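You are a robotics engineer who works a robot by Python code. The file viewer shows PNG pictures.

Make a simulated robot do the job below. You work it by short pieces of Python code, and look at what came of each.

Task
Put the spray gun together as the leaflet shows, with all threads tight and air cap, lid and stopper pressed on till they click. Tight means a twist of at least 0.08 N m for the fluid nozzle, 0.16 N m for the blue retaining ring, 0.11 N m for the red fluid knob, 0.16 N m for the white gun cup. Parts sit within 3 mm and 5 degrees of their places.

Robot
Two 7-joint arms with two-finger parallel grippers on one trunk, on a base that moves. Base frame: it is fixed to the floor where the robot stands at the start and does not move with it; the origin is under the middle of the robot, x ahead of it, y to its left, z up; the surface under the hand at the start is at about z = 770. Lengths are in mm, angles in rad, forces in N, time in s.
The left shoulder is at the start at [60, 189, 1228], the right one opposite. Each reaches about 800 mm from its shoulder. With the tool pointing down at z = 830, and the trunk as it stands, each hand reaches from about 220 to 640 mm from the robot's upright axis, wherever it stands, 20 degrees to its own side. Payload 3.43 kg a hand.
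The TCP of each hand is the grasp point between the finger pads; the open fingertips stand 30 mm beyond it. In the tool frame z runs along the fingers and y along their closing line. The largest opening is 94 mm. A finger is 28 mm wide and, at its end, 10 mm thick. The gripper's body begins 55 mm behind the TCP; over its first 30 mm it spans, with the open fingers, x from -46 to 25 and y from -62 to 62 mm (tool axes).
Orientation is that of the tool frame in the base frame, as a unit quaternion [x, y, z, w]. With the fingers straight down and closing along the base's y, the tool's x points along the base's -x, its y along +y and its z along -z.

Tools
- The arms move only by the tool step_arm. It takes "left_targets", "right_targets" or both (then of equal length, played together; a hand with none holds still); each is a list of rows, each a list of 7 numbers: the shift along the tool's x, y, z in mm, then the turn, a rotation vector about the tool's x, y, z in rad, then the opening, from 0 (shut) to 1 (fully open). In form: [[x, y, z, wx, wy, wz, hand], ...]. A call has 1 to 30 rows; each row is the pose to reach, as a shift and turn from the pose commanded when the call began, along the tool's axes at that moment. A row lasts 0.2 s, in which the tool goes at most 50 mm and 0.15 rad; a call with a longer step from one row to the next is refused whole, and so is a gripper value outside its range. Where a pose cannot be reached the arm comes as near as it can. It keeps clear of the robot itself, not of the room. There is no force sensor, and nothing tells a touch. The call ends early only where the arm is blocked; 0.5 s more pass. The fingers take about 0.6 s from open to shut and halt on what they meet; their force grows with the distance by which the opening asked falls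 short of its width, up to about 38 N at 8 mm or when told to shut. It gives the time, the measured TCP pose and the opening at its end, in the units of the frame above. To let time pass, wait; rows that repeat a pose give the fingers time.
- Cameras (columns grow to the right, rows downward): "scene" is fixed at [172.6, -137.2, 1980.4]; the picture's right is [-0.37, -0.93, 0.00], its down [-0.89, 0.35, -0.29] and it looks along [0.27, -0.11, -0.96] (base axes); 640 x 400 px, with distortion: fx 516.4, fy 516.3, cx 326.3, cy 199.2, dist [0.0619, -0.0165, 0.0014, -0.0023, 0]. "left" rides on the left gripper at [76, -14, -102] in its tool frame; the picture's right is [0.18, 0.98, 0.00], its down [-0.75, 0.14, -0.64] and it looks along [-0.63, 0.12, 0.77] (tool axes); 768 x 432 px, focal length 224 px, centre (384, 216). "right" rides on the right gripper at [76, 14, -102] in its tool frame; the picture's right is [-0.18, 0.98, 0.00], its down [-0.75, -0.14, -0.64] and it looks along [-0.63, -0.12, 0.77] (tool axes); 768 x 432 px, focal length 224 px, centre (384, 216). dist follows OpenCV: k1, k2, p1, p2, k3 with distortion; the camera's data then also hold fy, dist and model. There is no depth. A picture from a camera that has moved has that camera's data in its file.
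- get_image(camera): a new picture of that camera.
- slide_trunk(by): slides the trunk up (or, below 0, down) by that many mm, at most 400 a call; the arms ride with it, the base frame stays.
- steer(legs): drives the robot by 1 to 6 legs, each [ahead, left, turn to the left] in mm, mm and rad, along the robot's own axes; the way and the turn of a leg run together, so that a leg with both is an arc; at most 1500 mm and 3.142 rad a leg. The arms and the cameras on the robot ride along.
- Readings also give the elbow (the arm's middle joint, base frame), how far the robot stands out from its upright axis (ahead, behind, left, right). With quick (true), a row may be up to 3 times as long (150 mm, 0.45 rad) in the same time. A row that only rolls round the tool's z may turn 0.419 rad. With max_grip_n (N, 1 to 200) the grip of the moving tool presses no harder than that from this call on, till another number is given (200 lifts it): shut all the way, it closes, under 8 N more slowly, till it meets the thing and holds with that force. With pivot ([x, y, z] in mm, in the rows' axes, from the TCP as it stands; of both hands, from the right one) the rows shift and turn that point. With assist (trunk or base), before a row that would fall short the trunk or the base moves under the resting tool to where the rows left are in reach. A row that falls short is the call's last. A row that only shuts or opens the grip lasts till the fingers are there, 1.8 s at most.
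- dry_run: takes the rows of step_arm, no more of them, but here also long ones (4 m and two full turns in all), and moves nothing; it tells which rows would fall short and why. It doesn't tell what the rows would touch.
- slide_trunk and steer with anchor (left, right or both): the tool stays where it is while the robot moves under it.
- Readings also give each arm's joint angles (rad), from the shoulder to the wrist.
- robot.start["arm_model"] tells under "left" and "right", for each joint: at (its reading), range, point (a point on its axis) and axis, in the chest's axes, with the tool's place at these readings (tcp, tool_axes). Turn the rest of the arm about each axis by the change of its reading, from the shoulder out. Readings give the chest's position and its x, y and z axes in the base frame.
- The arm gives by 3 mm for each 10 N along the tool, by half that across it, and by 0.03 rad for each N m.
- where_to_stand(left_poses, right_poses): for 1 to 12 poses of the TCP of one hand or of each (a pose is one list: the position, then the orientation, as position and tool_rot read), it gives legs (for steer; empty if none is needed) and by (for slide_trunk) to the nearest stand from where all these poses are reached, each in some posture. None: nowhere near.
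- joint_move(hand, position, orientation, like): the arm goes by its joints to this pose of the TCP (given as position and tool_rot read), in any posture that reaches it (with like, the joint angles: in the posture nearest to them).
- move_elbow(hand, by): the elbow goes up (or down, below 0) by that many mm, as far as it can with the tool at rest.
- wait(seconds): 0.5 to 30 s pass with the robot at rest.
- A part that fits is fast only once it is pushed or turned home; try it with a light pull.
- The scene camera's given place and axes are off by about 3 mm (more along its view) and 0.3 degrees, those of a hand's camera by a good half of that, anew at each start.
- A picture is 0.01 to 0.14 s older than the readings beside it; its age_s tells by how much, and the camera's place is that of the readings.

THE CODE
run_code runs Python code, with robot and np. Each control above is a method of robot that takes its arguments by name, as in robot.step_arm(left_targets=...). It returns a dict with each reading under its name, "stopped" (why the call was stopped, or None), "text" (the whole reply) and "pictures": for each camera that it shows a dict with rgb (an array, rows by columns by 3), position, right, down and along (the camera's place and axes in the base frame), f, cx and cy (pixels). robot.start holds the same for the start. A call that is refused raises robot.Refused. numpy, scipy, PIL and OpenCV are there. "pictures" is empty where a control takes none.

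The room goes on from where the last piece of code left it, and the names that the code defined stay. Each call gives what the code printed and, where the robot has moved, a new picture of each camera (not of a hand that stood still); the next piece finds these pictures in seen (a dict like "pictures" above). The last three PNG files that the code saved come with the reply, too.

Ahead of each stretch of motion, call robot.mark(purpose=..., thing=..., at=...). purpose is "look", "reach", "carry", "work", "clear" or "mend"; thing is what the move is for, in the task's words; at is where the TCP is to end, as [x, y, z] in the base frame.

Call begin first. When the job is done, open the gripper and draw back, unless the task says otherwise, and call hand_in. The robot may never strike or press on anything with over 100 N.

Request:
begin()

```text
The code runs in /workdir/runs/start0.
time: 0.0
left_position: [436.3, 220.1, 1029.6]
left_tool_rot: [0.0, 1.0, 0.001, -0.001]
left_grip_width: 93.8
left_joint angles: [0.086, 0.473, 0.346, 1.801, 0.0, 0.52, -0.084]
left_elbow: [271.1, 206.9, 1451.3]
right_position: [321.9, -433.0, 1024.8]
right_tool_rot: [0.0, 1.0, 0.0, -0.001]
right_grip_width: 94.0
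right_joint angles: [0.75, 0.38, 0.466, 1.813, 0.0, 0.482, -0.752]
right_elbow: [207.0, -325.2, 1454.7]
trunk travel left (down, up): [-800.0, 190.0]
robot x, y, heading: [1.4, -1.3, -0.001]
stands out: [483.0, 230.0, 282.0, 495.0]
chest position: [1.7, 0.1, 1227.9]
chest axes: [[1.0, 0.0, -0.0015], [0.0, 1.0, 0.0006], [0.0015, -0.0006, 1.0]]
at 0 s; pictures: scene, right, left
```

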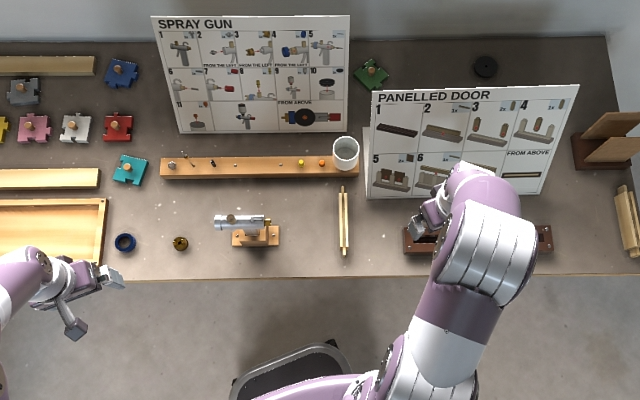

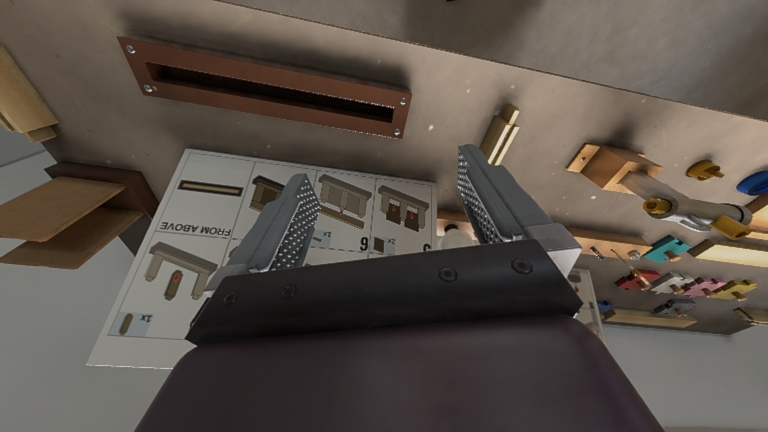

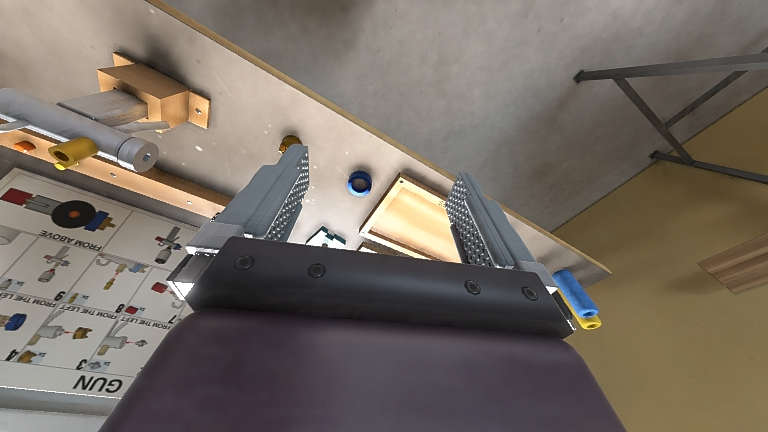

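```python
from PIL import Image
import cv2, os
print(robot.start.keys())
print(robot.start['arm_model'])
P=robot.start['pictures']
for k,v in P.items():
    print(k,{a:(b if a!='rgb' else b.shape) for a,b in v.items()})
def crop(p,box,s,name):
    im=Image.fromarray(p['rgb'] if isinstance(p,dict) else p).crop(box)
    im=im.resize((int(im.width*s),int(im.height*s)),Image.LANCZOS); im.save(name)
crop(P['scene'],(145,5,360,140),7,'a.png')
crop(P['scene'],(100,125,380,280),5.5,'b.png')
```

```text
dict_keys(['stopped', 'text', 'time', 'left_position', 'left_tool_rot', 'left_grip_width', 'left_joint angles', 'left_elbow', 'right_position', 'right_tool_rot', 'right_grip_width', 'right_joint angles', 'right_elbow', 'trunk travel left (down, up)', 'robot x, y, heading', 'stands out', 'chest position', 'chest axes', 'pictures', 'arm_model'])
{'left': {'at': [0.08465, 0.47333, 0.34575, 1.80205, 0.0, 0.52011, -0.08465], 'range': [[-2.25147, 2.25147], [-0.31416, 2.70526], [-0.45379, 1.65806], [0.03491, 2.56563], [-2.86234, 2.86234], [-2.00713, 0.95993], [-3.00197, 3.00197]], 'point': [[58.3, 189.5, -99.6], [58.2, 189.6, 0.4], [130.1, 195.8, 141.8], [269.2, 207.7, 225.0], [342.1, 213.8, 167.3], [433.5, 221.5, 7.9], [433.6, 221.4, -62.1]], 'axis': [[-0.0015, 0.0006, 1.0], [-0.0845, 0.9964, -0.0008], [-0.0845, 0.9964, -0.0008], [-0.0845, 0.9964, -0.0008], [-0.4967, -0.0415, 0.8669], [-0.0845, 0.9964, -0.0007], [-0.0018, 0.0006, 1.0]], 'slides': [False, False, False, False, False, False, False], 'tcp': [433.8, 221.3, -197.1], 'tool_axes': [[-1.0, 0.0, -0.0018], [0.0, 1.0, -0.0006], [0.0018, -0.0006, -1.0]]}, 'right': {'at': [0.75102, 0.37996, 0.46548, 1.81375, 0.0007, 0.48241, -0.75154], 'range': [[-2.25147, 2.25147], [-0.31416, 2.70526], [-0.45379, 1.65806], [0.03491, 2.56563], [-2.86234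, 2.86234], [-2.00713, 0.95993], [-3.00197, 3.00197]], 'point': [[58.3, -188.1, -99.4], [58.2, -188.0, 0.6], [101.0, -228.1, 148.1], [204.5, -324.8, 227.7], [256.4, -373.2, 167.3], [319.1, -431.6, 4.5], [319.2, -431.6, -65.5]], 'axis': [[0.0015, -0.0006, -1.0], [0.6824, 0.731, 0.0005], [0.6824, 0.731, 0.0005], [0.6824, 0.731, 0.0005], [0.3404, -0.3172, -0.8852], [0.6828, 0.7306, 0.0008], [0.0018, -0.0005, -1.0]], 'slides': [False, False, False, False, False, False, False], 'tcp': [319.4, -431.7, -200.5], 'tool_axes': [[-1.0, 0.0, -0.0018], [0.0, 1.0, -0.0005], [0.0018, -0.0005, -1.0]]}}
scene {'position': array([ 172.6, -137.2, 1980.4]), 'right': array([-0.367 , -0.9302,  0.    ]), 'down': array([-0.8902,  0.3512, -0.2902]), 'along': array([ 0.27  , -0.1065, -0.957 ]), 'f': 516.4, 'cx': 326.3, 'cy': 199.2, 'fy': 516.3, 'dist': array([ 0.0619, -0.0165,  0.0014, -0.0023,  0.    ]), 'model': 'radial', 'age_s': 0.032, 'rgb': (400, 640, 3)}
right {'position': array([ 246.6, -419.2, 1126.7]), 'right': array([1.852e-01, 9.827e-01, 4.000e-04]), 'down': array([ 0.755 , -0.1425,  0.6402]), 'along': array([ 0.6291, -0.1183, -0.7682]), 'f': 224.1, 'cx': 384.0, 'cy': 216.0, 'age_s': 0.045, 'rgb': (432, 768, 3)}
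left {'position': array([ 359.6,  205.8, 1132.9]), 'right': array([-0.1829,  0.9831,  0.001 ]), 'down': array([0.7548, 0.1397, 0.6408]), 'along': array([ 0.6299,  0.1179, -0.7677]), 'f': 224.1, 'cx': 384.0, 'cy': 216.0, 'age_s': 0.041, 'rgb': (432, 768, 3)}
at 0 s; pictures: a.png, b.png
```

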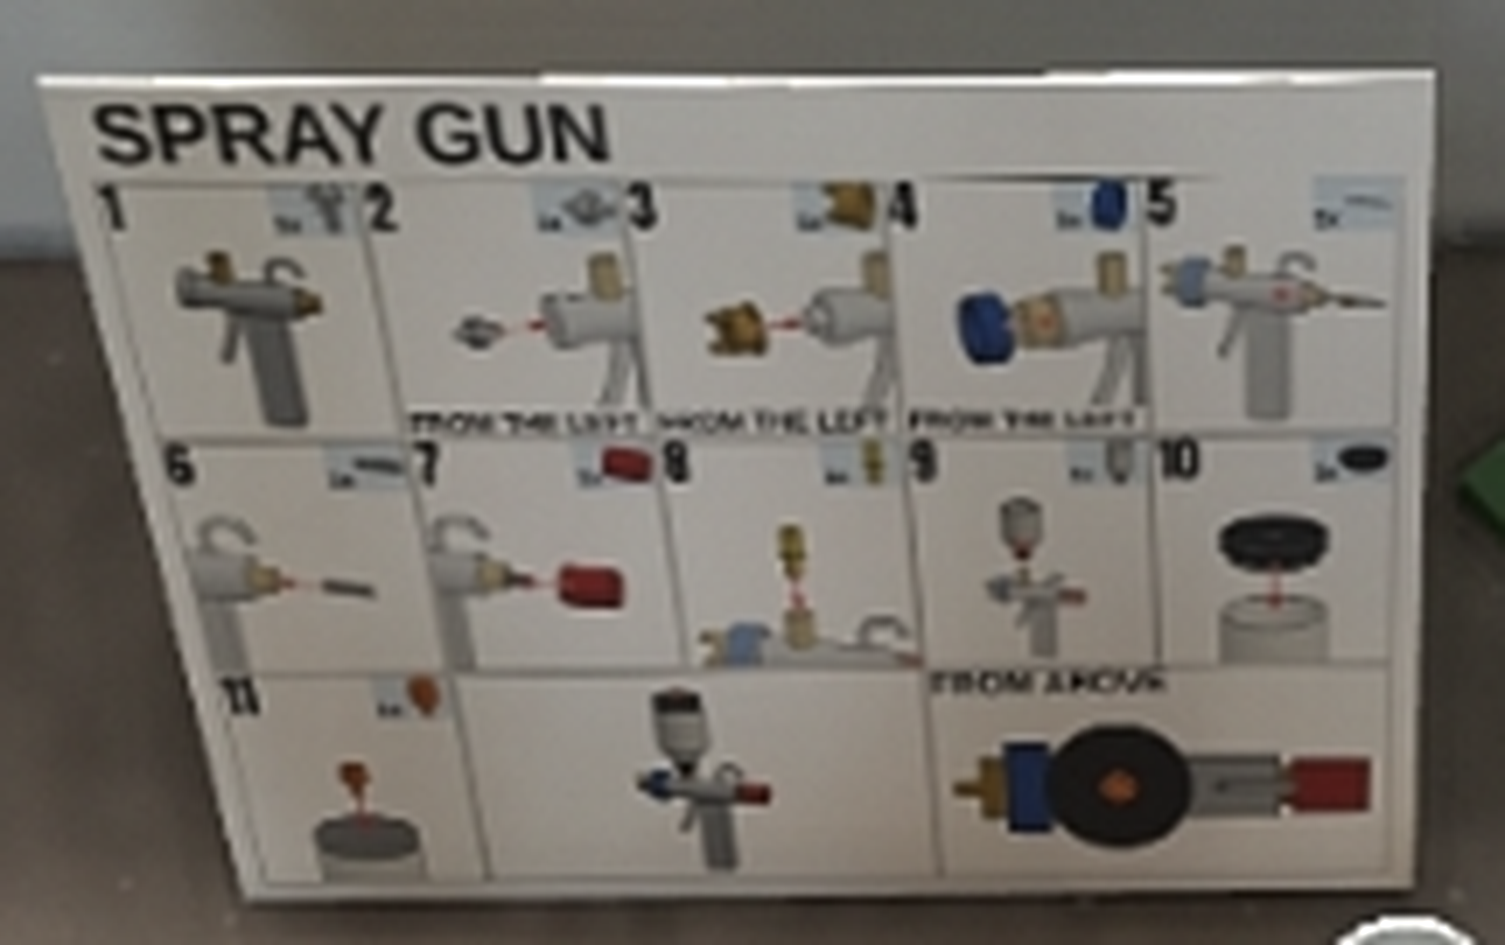

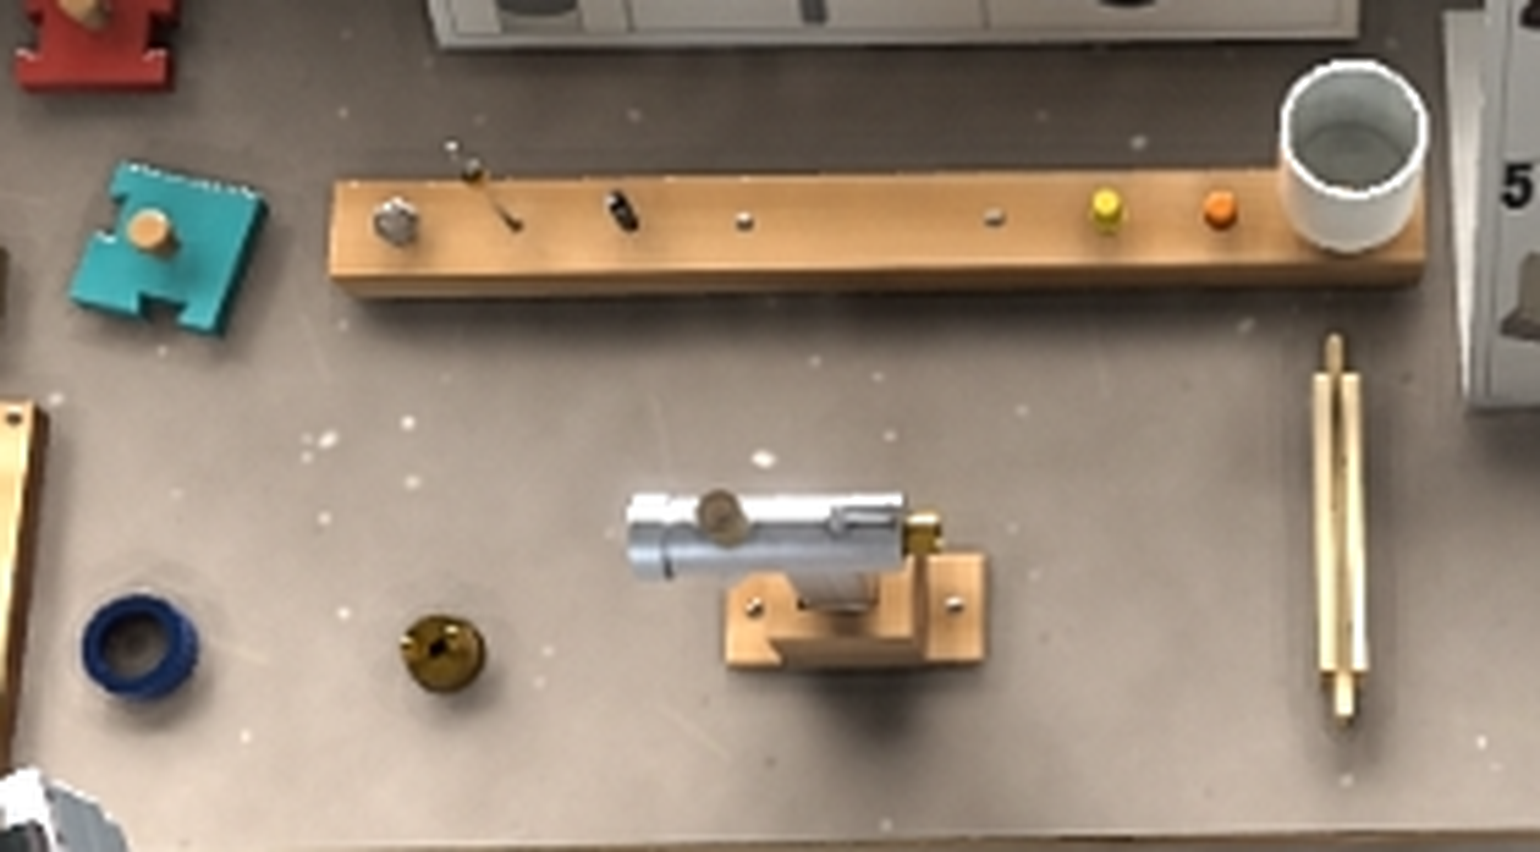

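```python
crop(P['scene'],(320,20,640,300),4.5,'a.png')
crop(P['right'],(384,60,768,360),4,'b.png')
crop(P['left'],(0,0,420,432),3.3,'c.png')
```

```text
at 0 s; pictures: a.png, b.png, c.png
```

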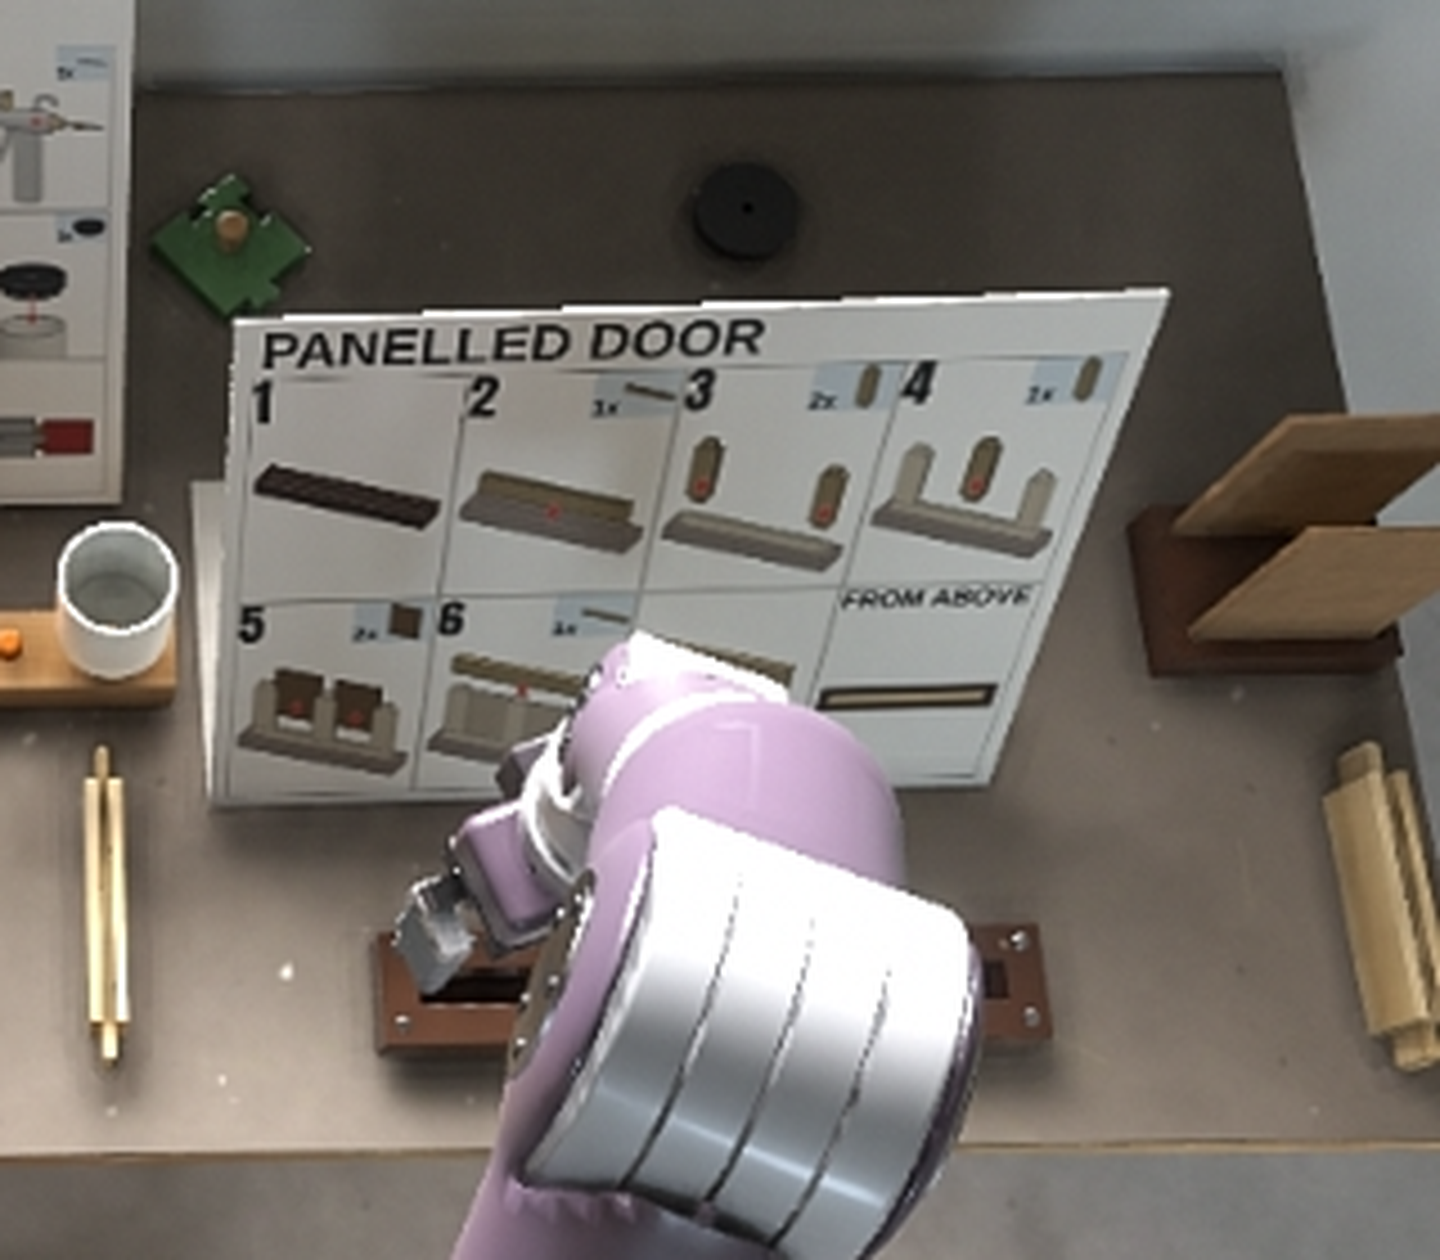

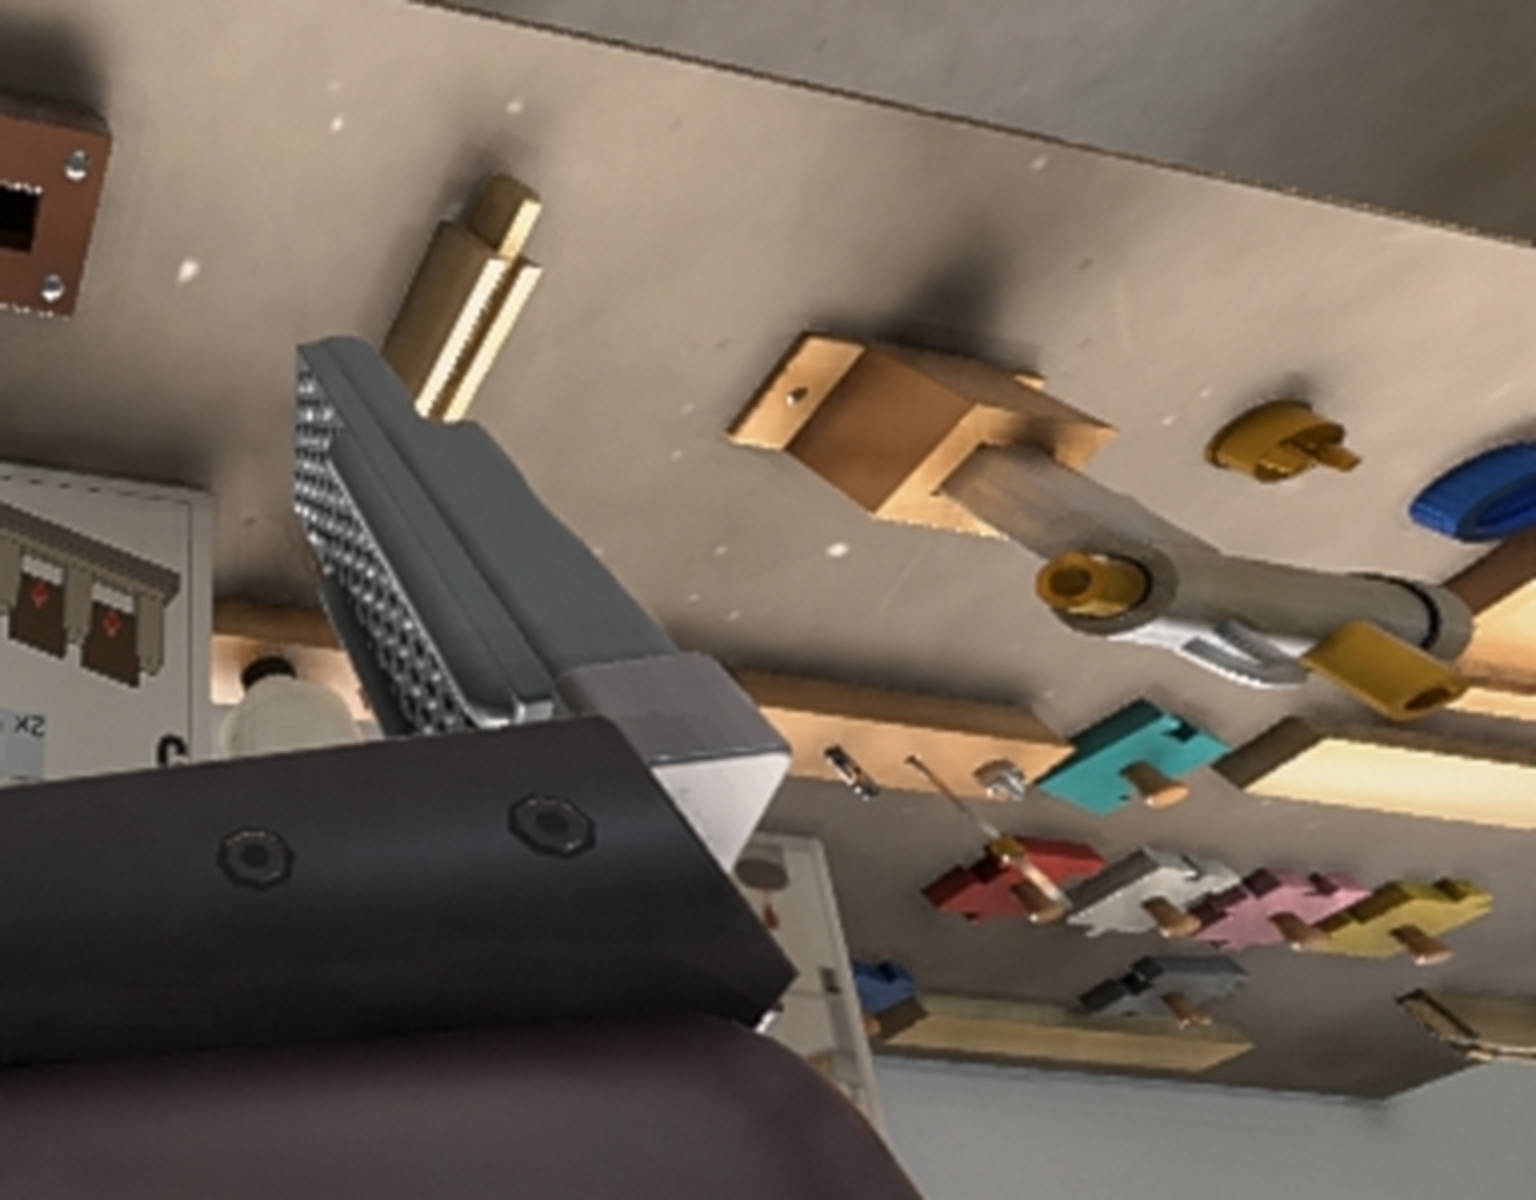

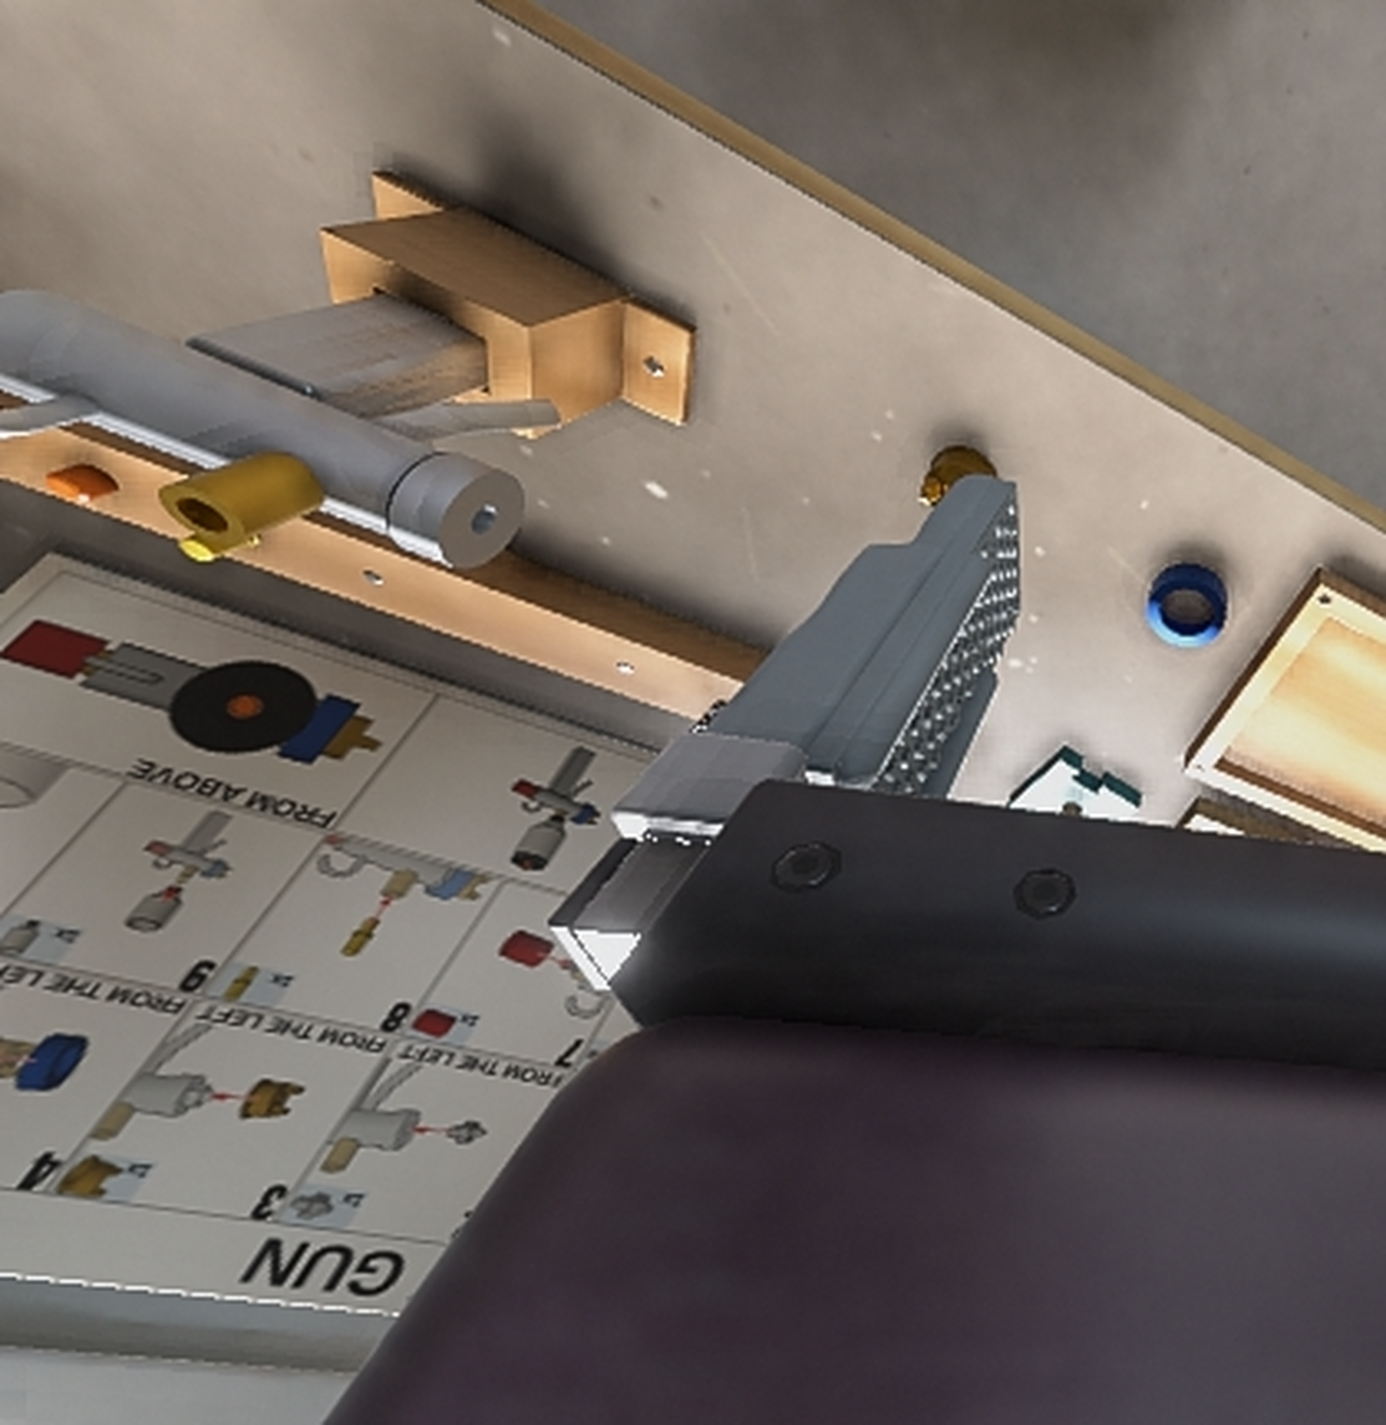

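```python
from scipy.spatial.transform import Rotation as R
np.set_printoptions(precision=2,suppress=True,linewidth=150)
def ray(p,u,v):
    if 'dist' in p:
        K=np.array([[p['f'],0,p['cx']],[0,p.get('fy',p['f']),p['cy']],[0,0,1]])
        x,y=cv2.undistortPoints(np.array([[[u,v]]],float),K,np.array(p['dist'],float))[0,0]
    else:
        x=(u-p['cx'])/p['f']; y=(v-p['cy'])/p['f']
    d=np.array(p['along'])+x*np.array(p['right'])+y*np.array(p['down'])
    return np.array(p['position'],float),d/np.linalg.norm(d)
def onz(p,u,v,z):
    o,d=ray(p,u,v); return o+d*(z-o[2])/d[2]
def proj(p,X):
    X=np.atleast_2d(X)-np.array(p['position'])
    c=np.stack([X@p['right'],X@p['down'],X@p['along']],1)
    if 'dist' in p:
        K=np.array([[p['f'],0,p['cx']],[0,p.get('fy',p['f']),p['cy']],[0,0,1]])
        return cv2.projectPoints(c,np.zeros(3),np.zeros(3),K,np.array(p['dist'],float))[0][:,0]
    return np.stack([p['cx']+p['f']*c[:,0]/c[:,2],p['cy']+p['f']*c[:,1]/c[:,2]],1)
def tri(obs):
    A=np.zeros((3,3));b=np.zeros(3)
    for p,u,v in obs:
        o,d=ray(p,u,v);M=np.eye(3)-np.outer(d,d);A+=M;b+=M@o
    X=np.linalg.solve(A,b)
    return X,[np.round(proj(p,X)[0]-[u,v],1) for p,u,v in obs]
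S=P['scene']
for n,(u,v) in dict(edgeL=(130,280),edgeR=(600,275),ring=(125.5,243),cap=(180.5,244),lid=(485.7,67),backR=(604,36),backL=(0,42),topleft=(0,0)).items():
    print(n,onz(S,u,v,770))
crop(P['left'],(420,120,768,400),4.2,'a.png')
crop(P['scene'],(0,20,200,300),4.5,'b.png')
crop(P['right'],(0,0,384,400),3.2,'c.png')
```

```text
edgeL [499.13 221.43 770.  ]
edgeR [ 111.58 -794.33  770.  ]
ring [587.67 208.51 770.  ]
cap [537.74  90.12 770.  ]
lid [ 698.73 -796.75  770.  ]
backR [  665.19 -1126.08   770.  ]
backL [1228.7   363.76  770.  ]
topleft [1356.08  336.04  770.  ]
at 0 s; pictures: a.png, b.png, c.png
```

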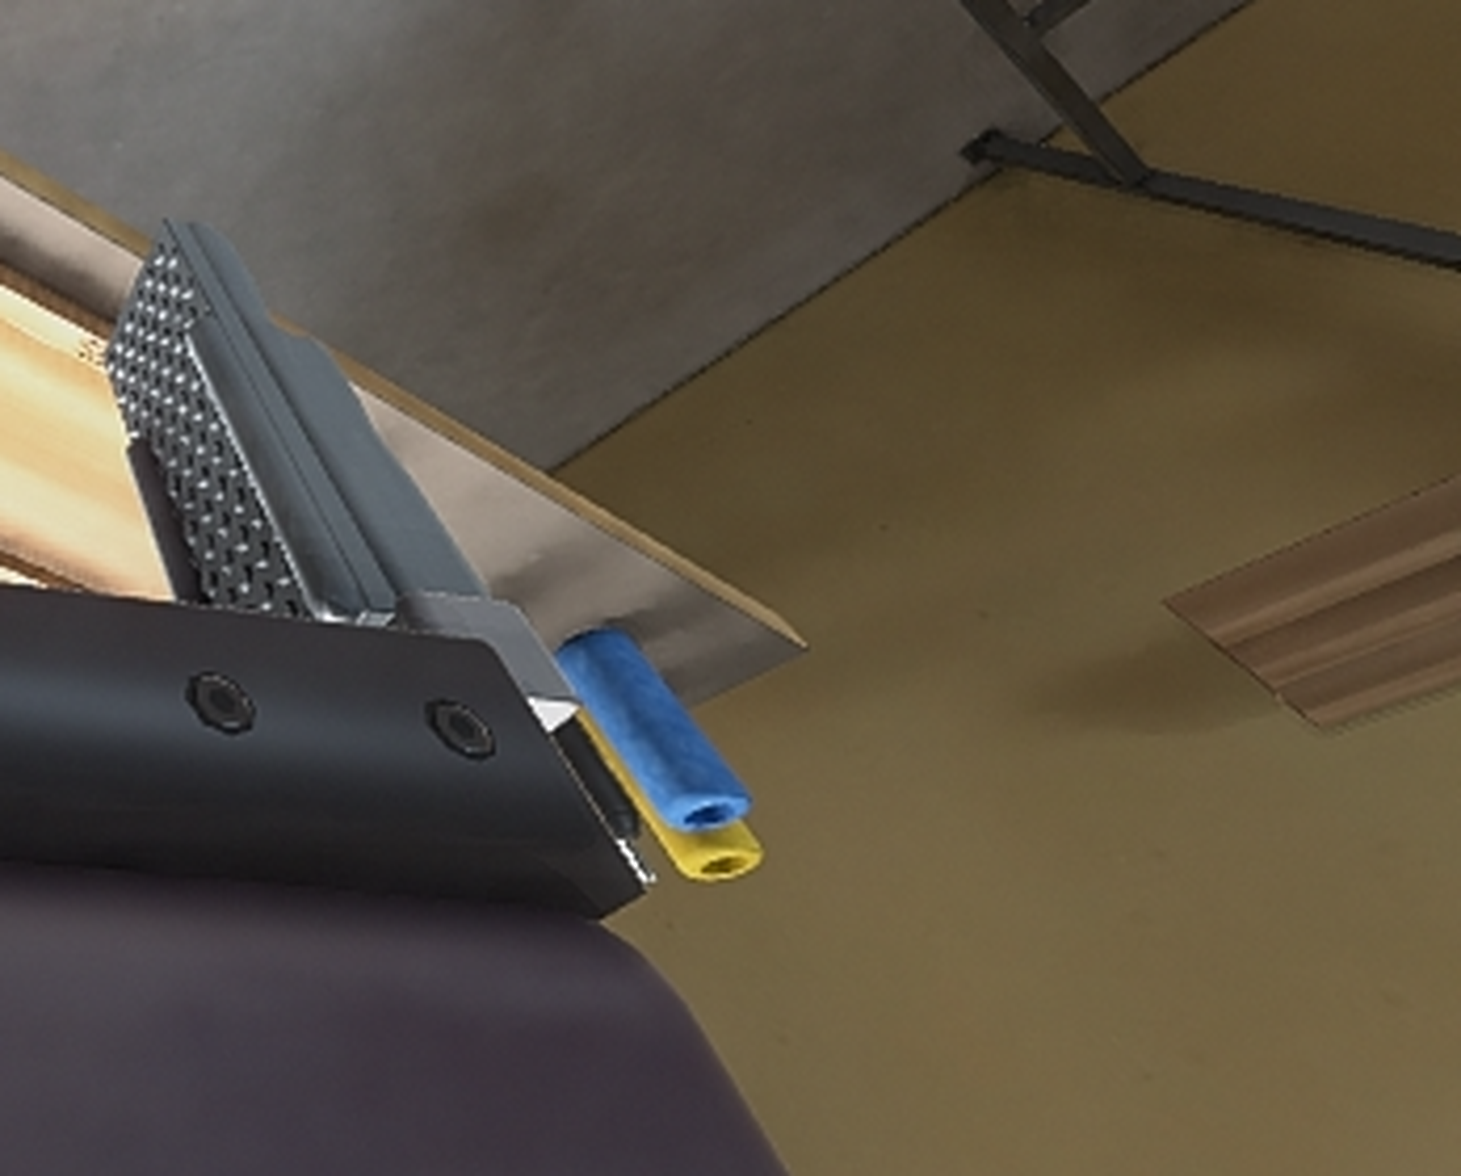

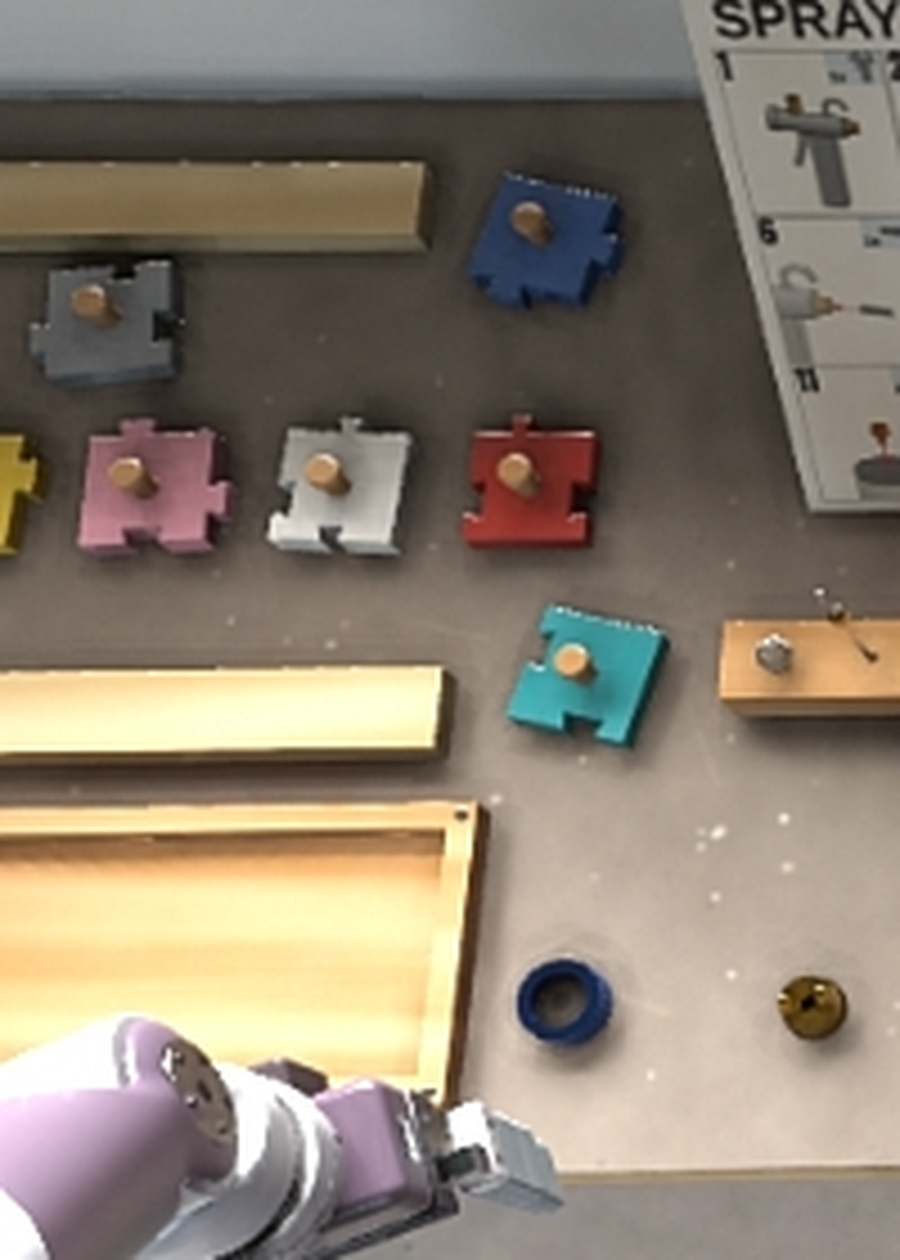

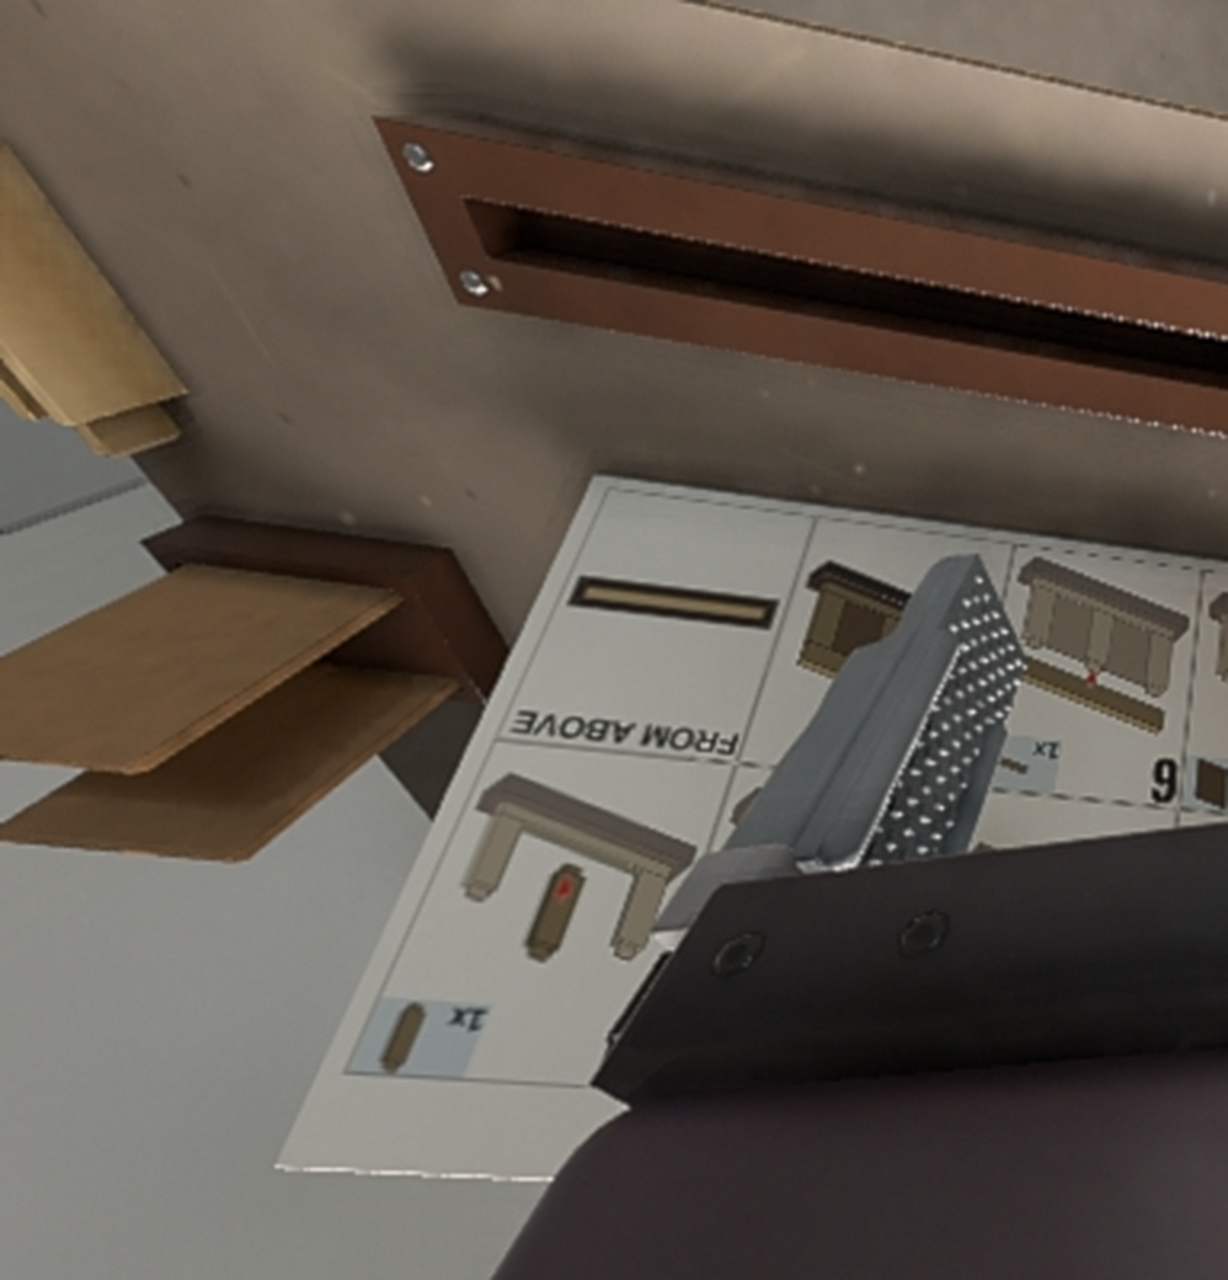

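```python
from PIL import ImageDraw
def zoom(p,box,s,name,pts=None,grid=10,gain=1.0,lines=None):
    rgb=p['rgb'] if isinstance(p,dict) else p
    if gain!=1.0: rgb=np.clip(255*(rgb/255.)**(1/gain),0,255).astype(np.uint8)
    box=[int(round(b)) for b in box]
    im=Image.fromarray(rgb).crop(box)
    im=im.resize((int(im.width*s),int(im.height*s)),Image.BICUBIC)
    d=ImageDraw.Draw(im)
    f=lambda u,v:((u+0.5-box[0])*s,(v+0.5-box[1])*s)
    if grid:
        for u in range((box[0]//grid+1)*grid,box[2],grid):
            x,_=f(u,0); d.line([(x,0),(x,8)],fill=(255,255,0)); d.text((x+2,8),str(u),fill=(255,255,0))
            for v in range((box[1]//grid+1)*grid,box[3],grid):
                x,y=f(u,v); d.ellipse([x-1,y-1,x+1,y+1],fill=(0,255,255))
        for v in range((box[1]//grid+1)*grid,box[3],grid):
            _,y=f(0,v); d.line([(0,y),(8,y)],fill=(255,255,0)); d.text((10,y-5),str(v),fill=(255,255,0))
    if pts is not None:
        for u,v in pts:
            x,y=f(u,v); d.ellipse([x-1.5,y-1.5,x+1.5,y+1.5],fill=(255,0,0))
    if lines is not None:
        for L in lines:
            d.line([f(u,v) for u,v in L],fill=(255,0,255),width=1)
    im.save(name)
zoom(S,(205,200,290,255),16,'a.png')
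zoom(P['left'],(0,40,220,190),6.5,'b.png')
zoom(P['right'],(555,130,768,300),6.5,'c.png')
```

```text
at 0 s; pictures: a.png, b.png, c.png
```

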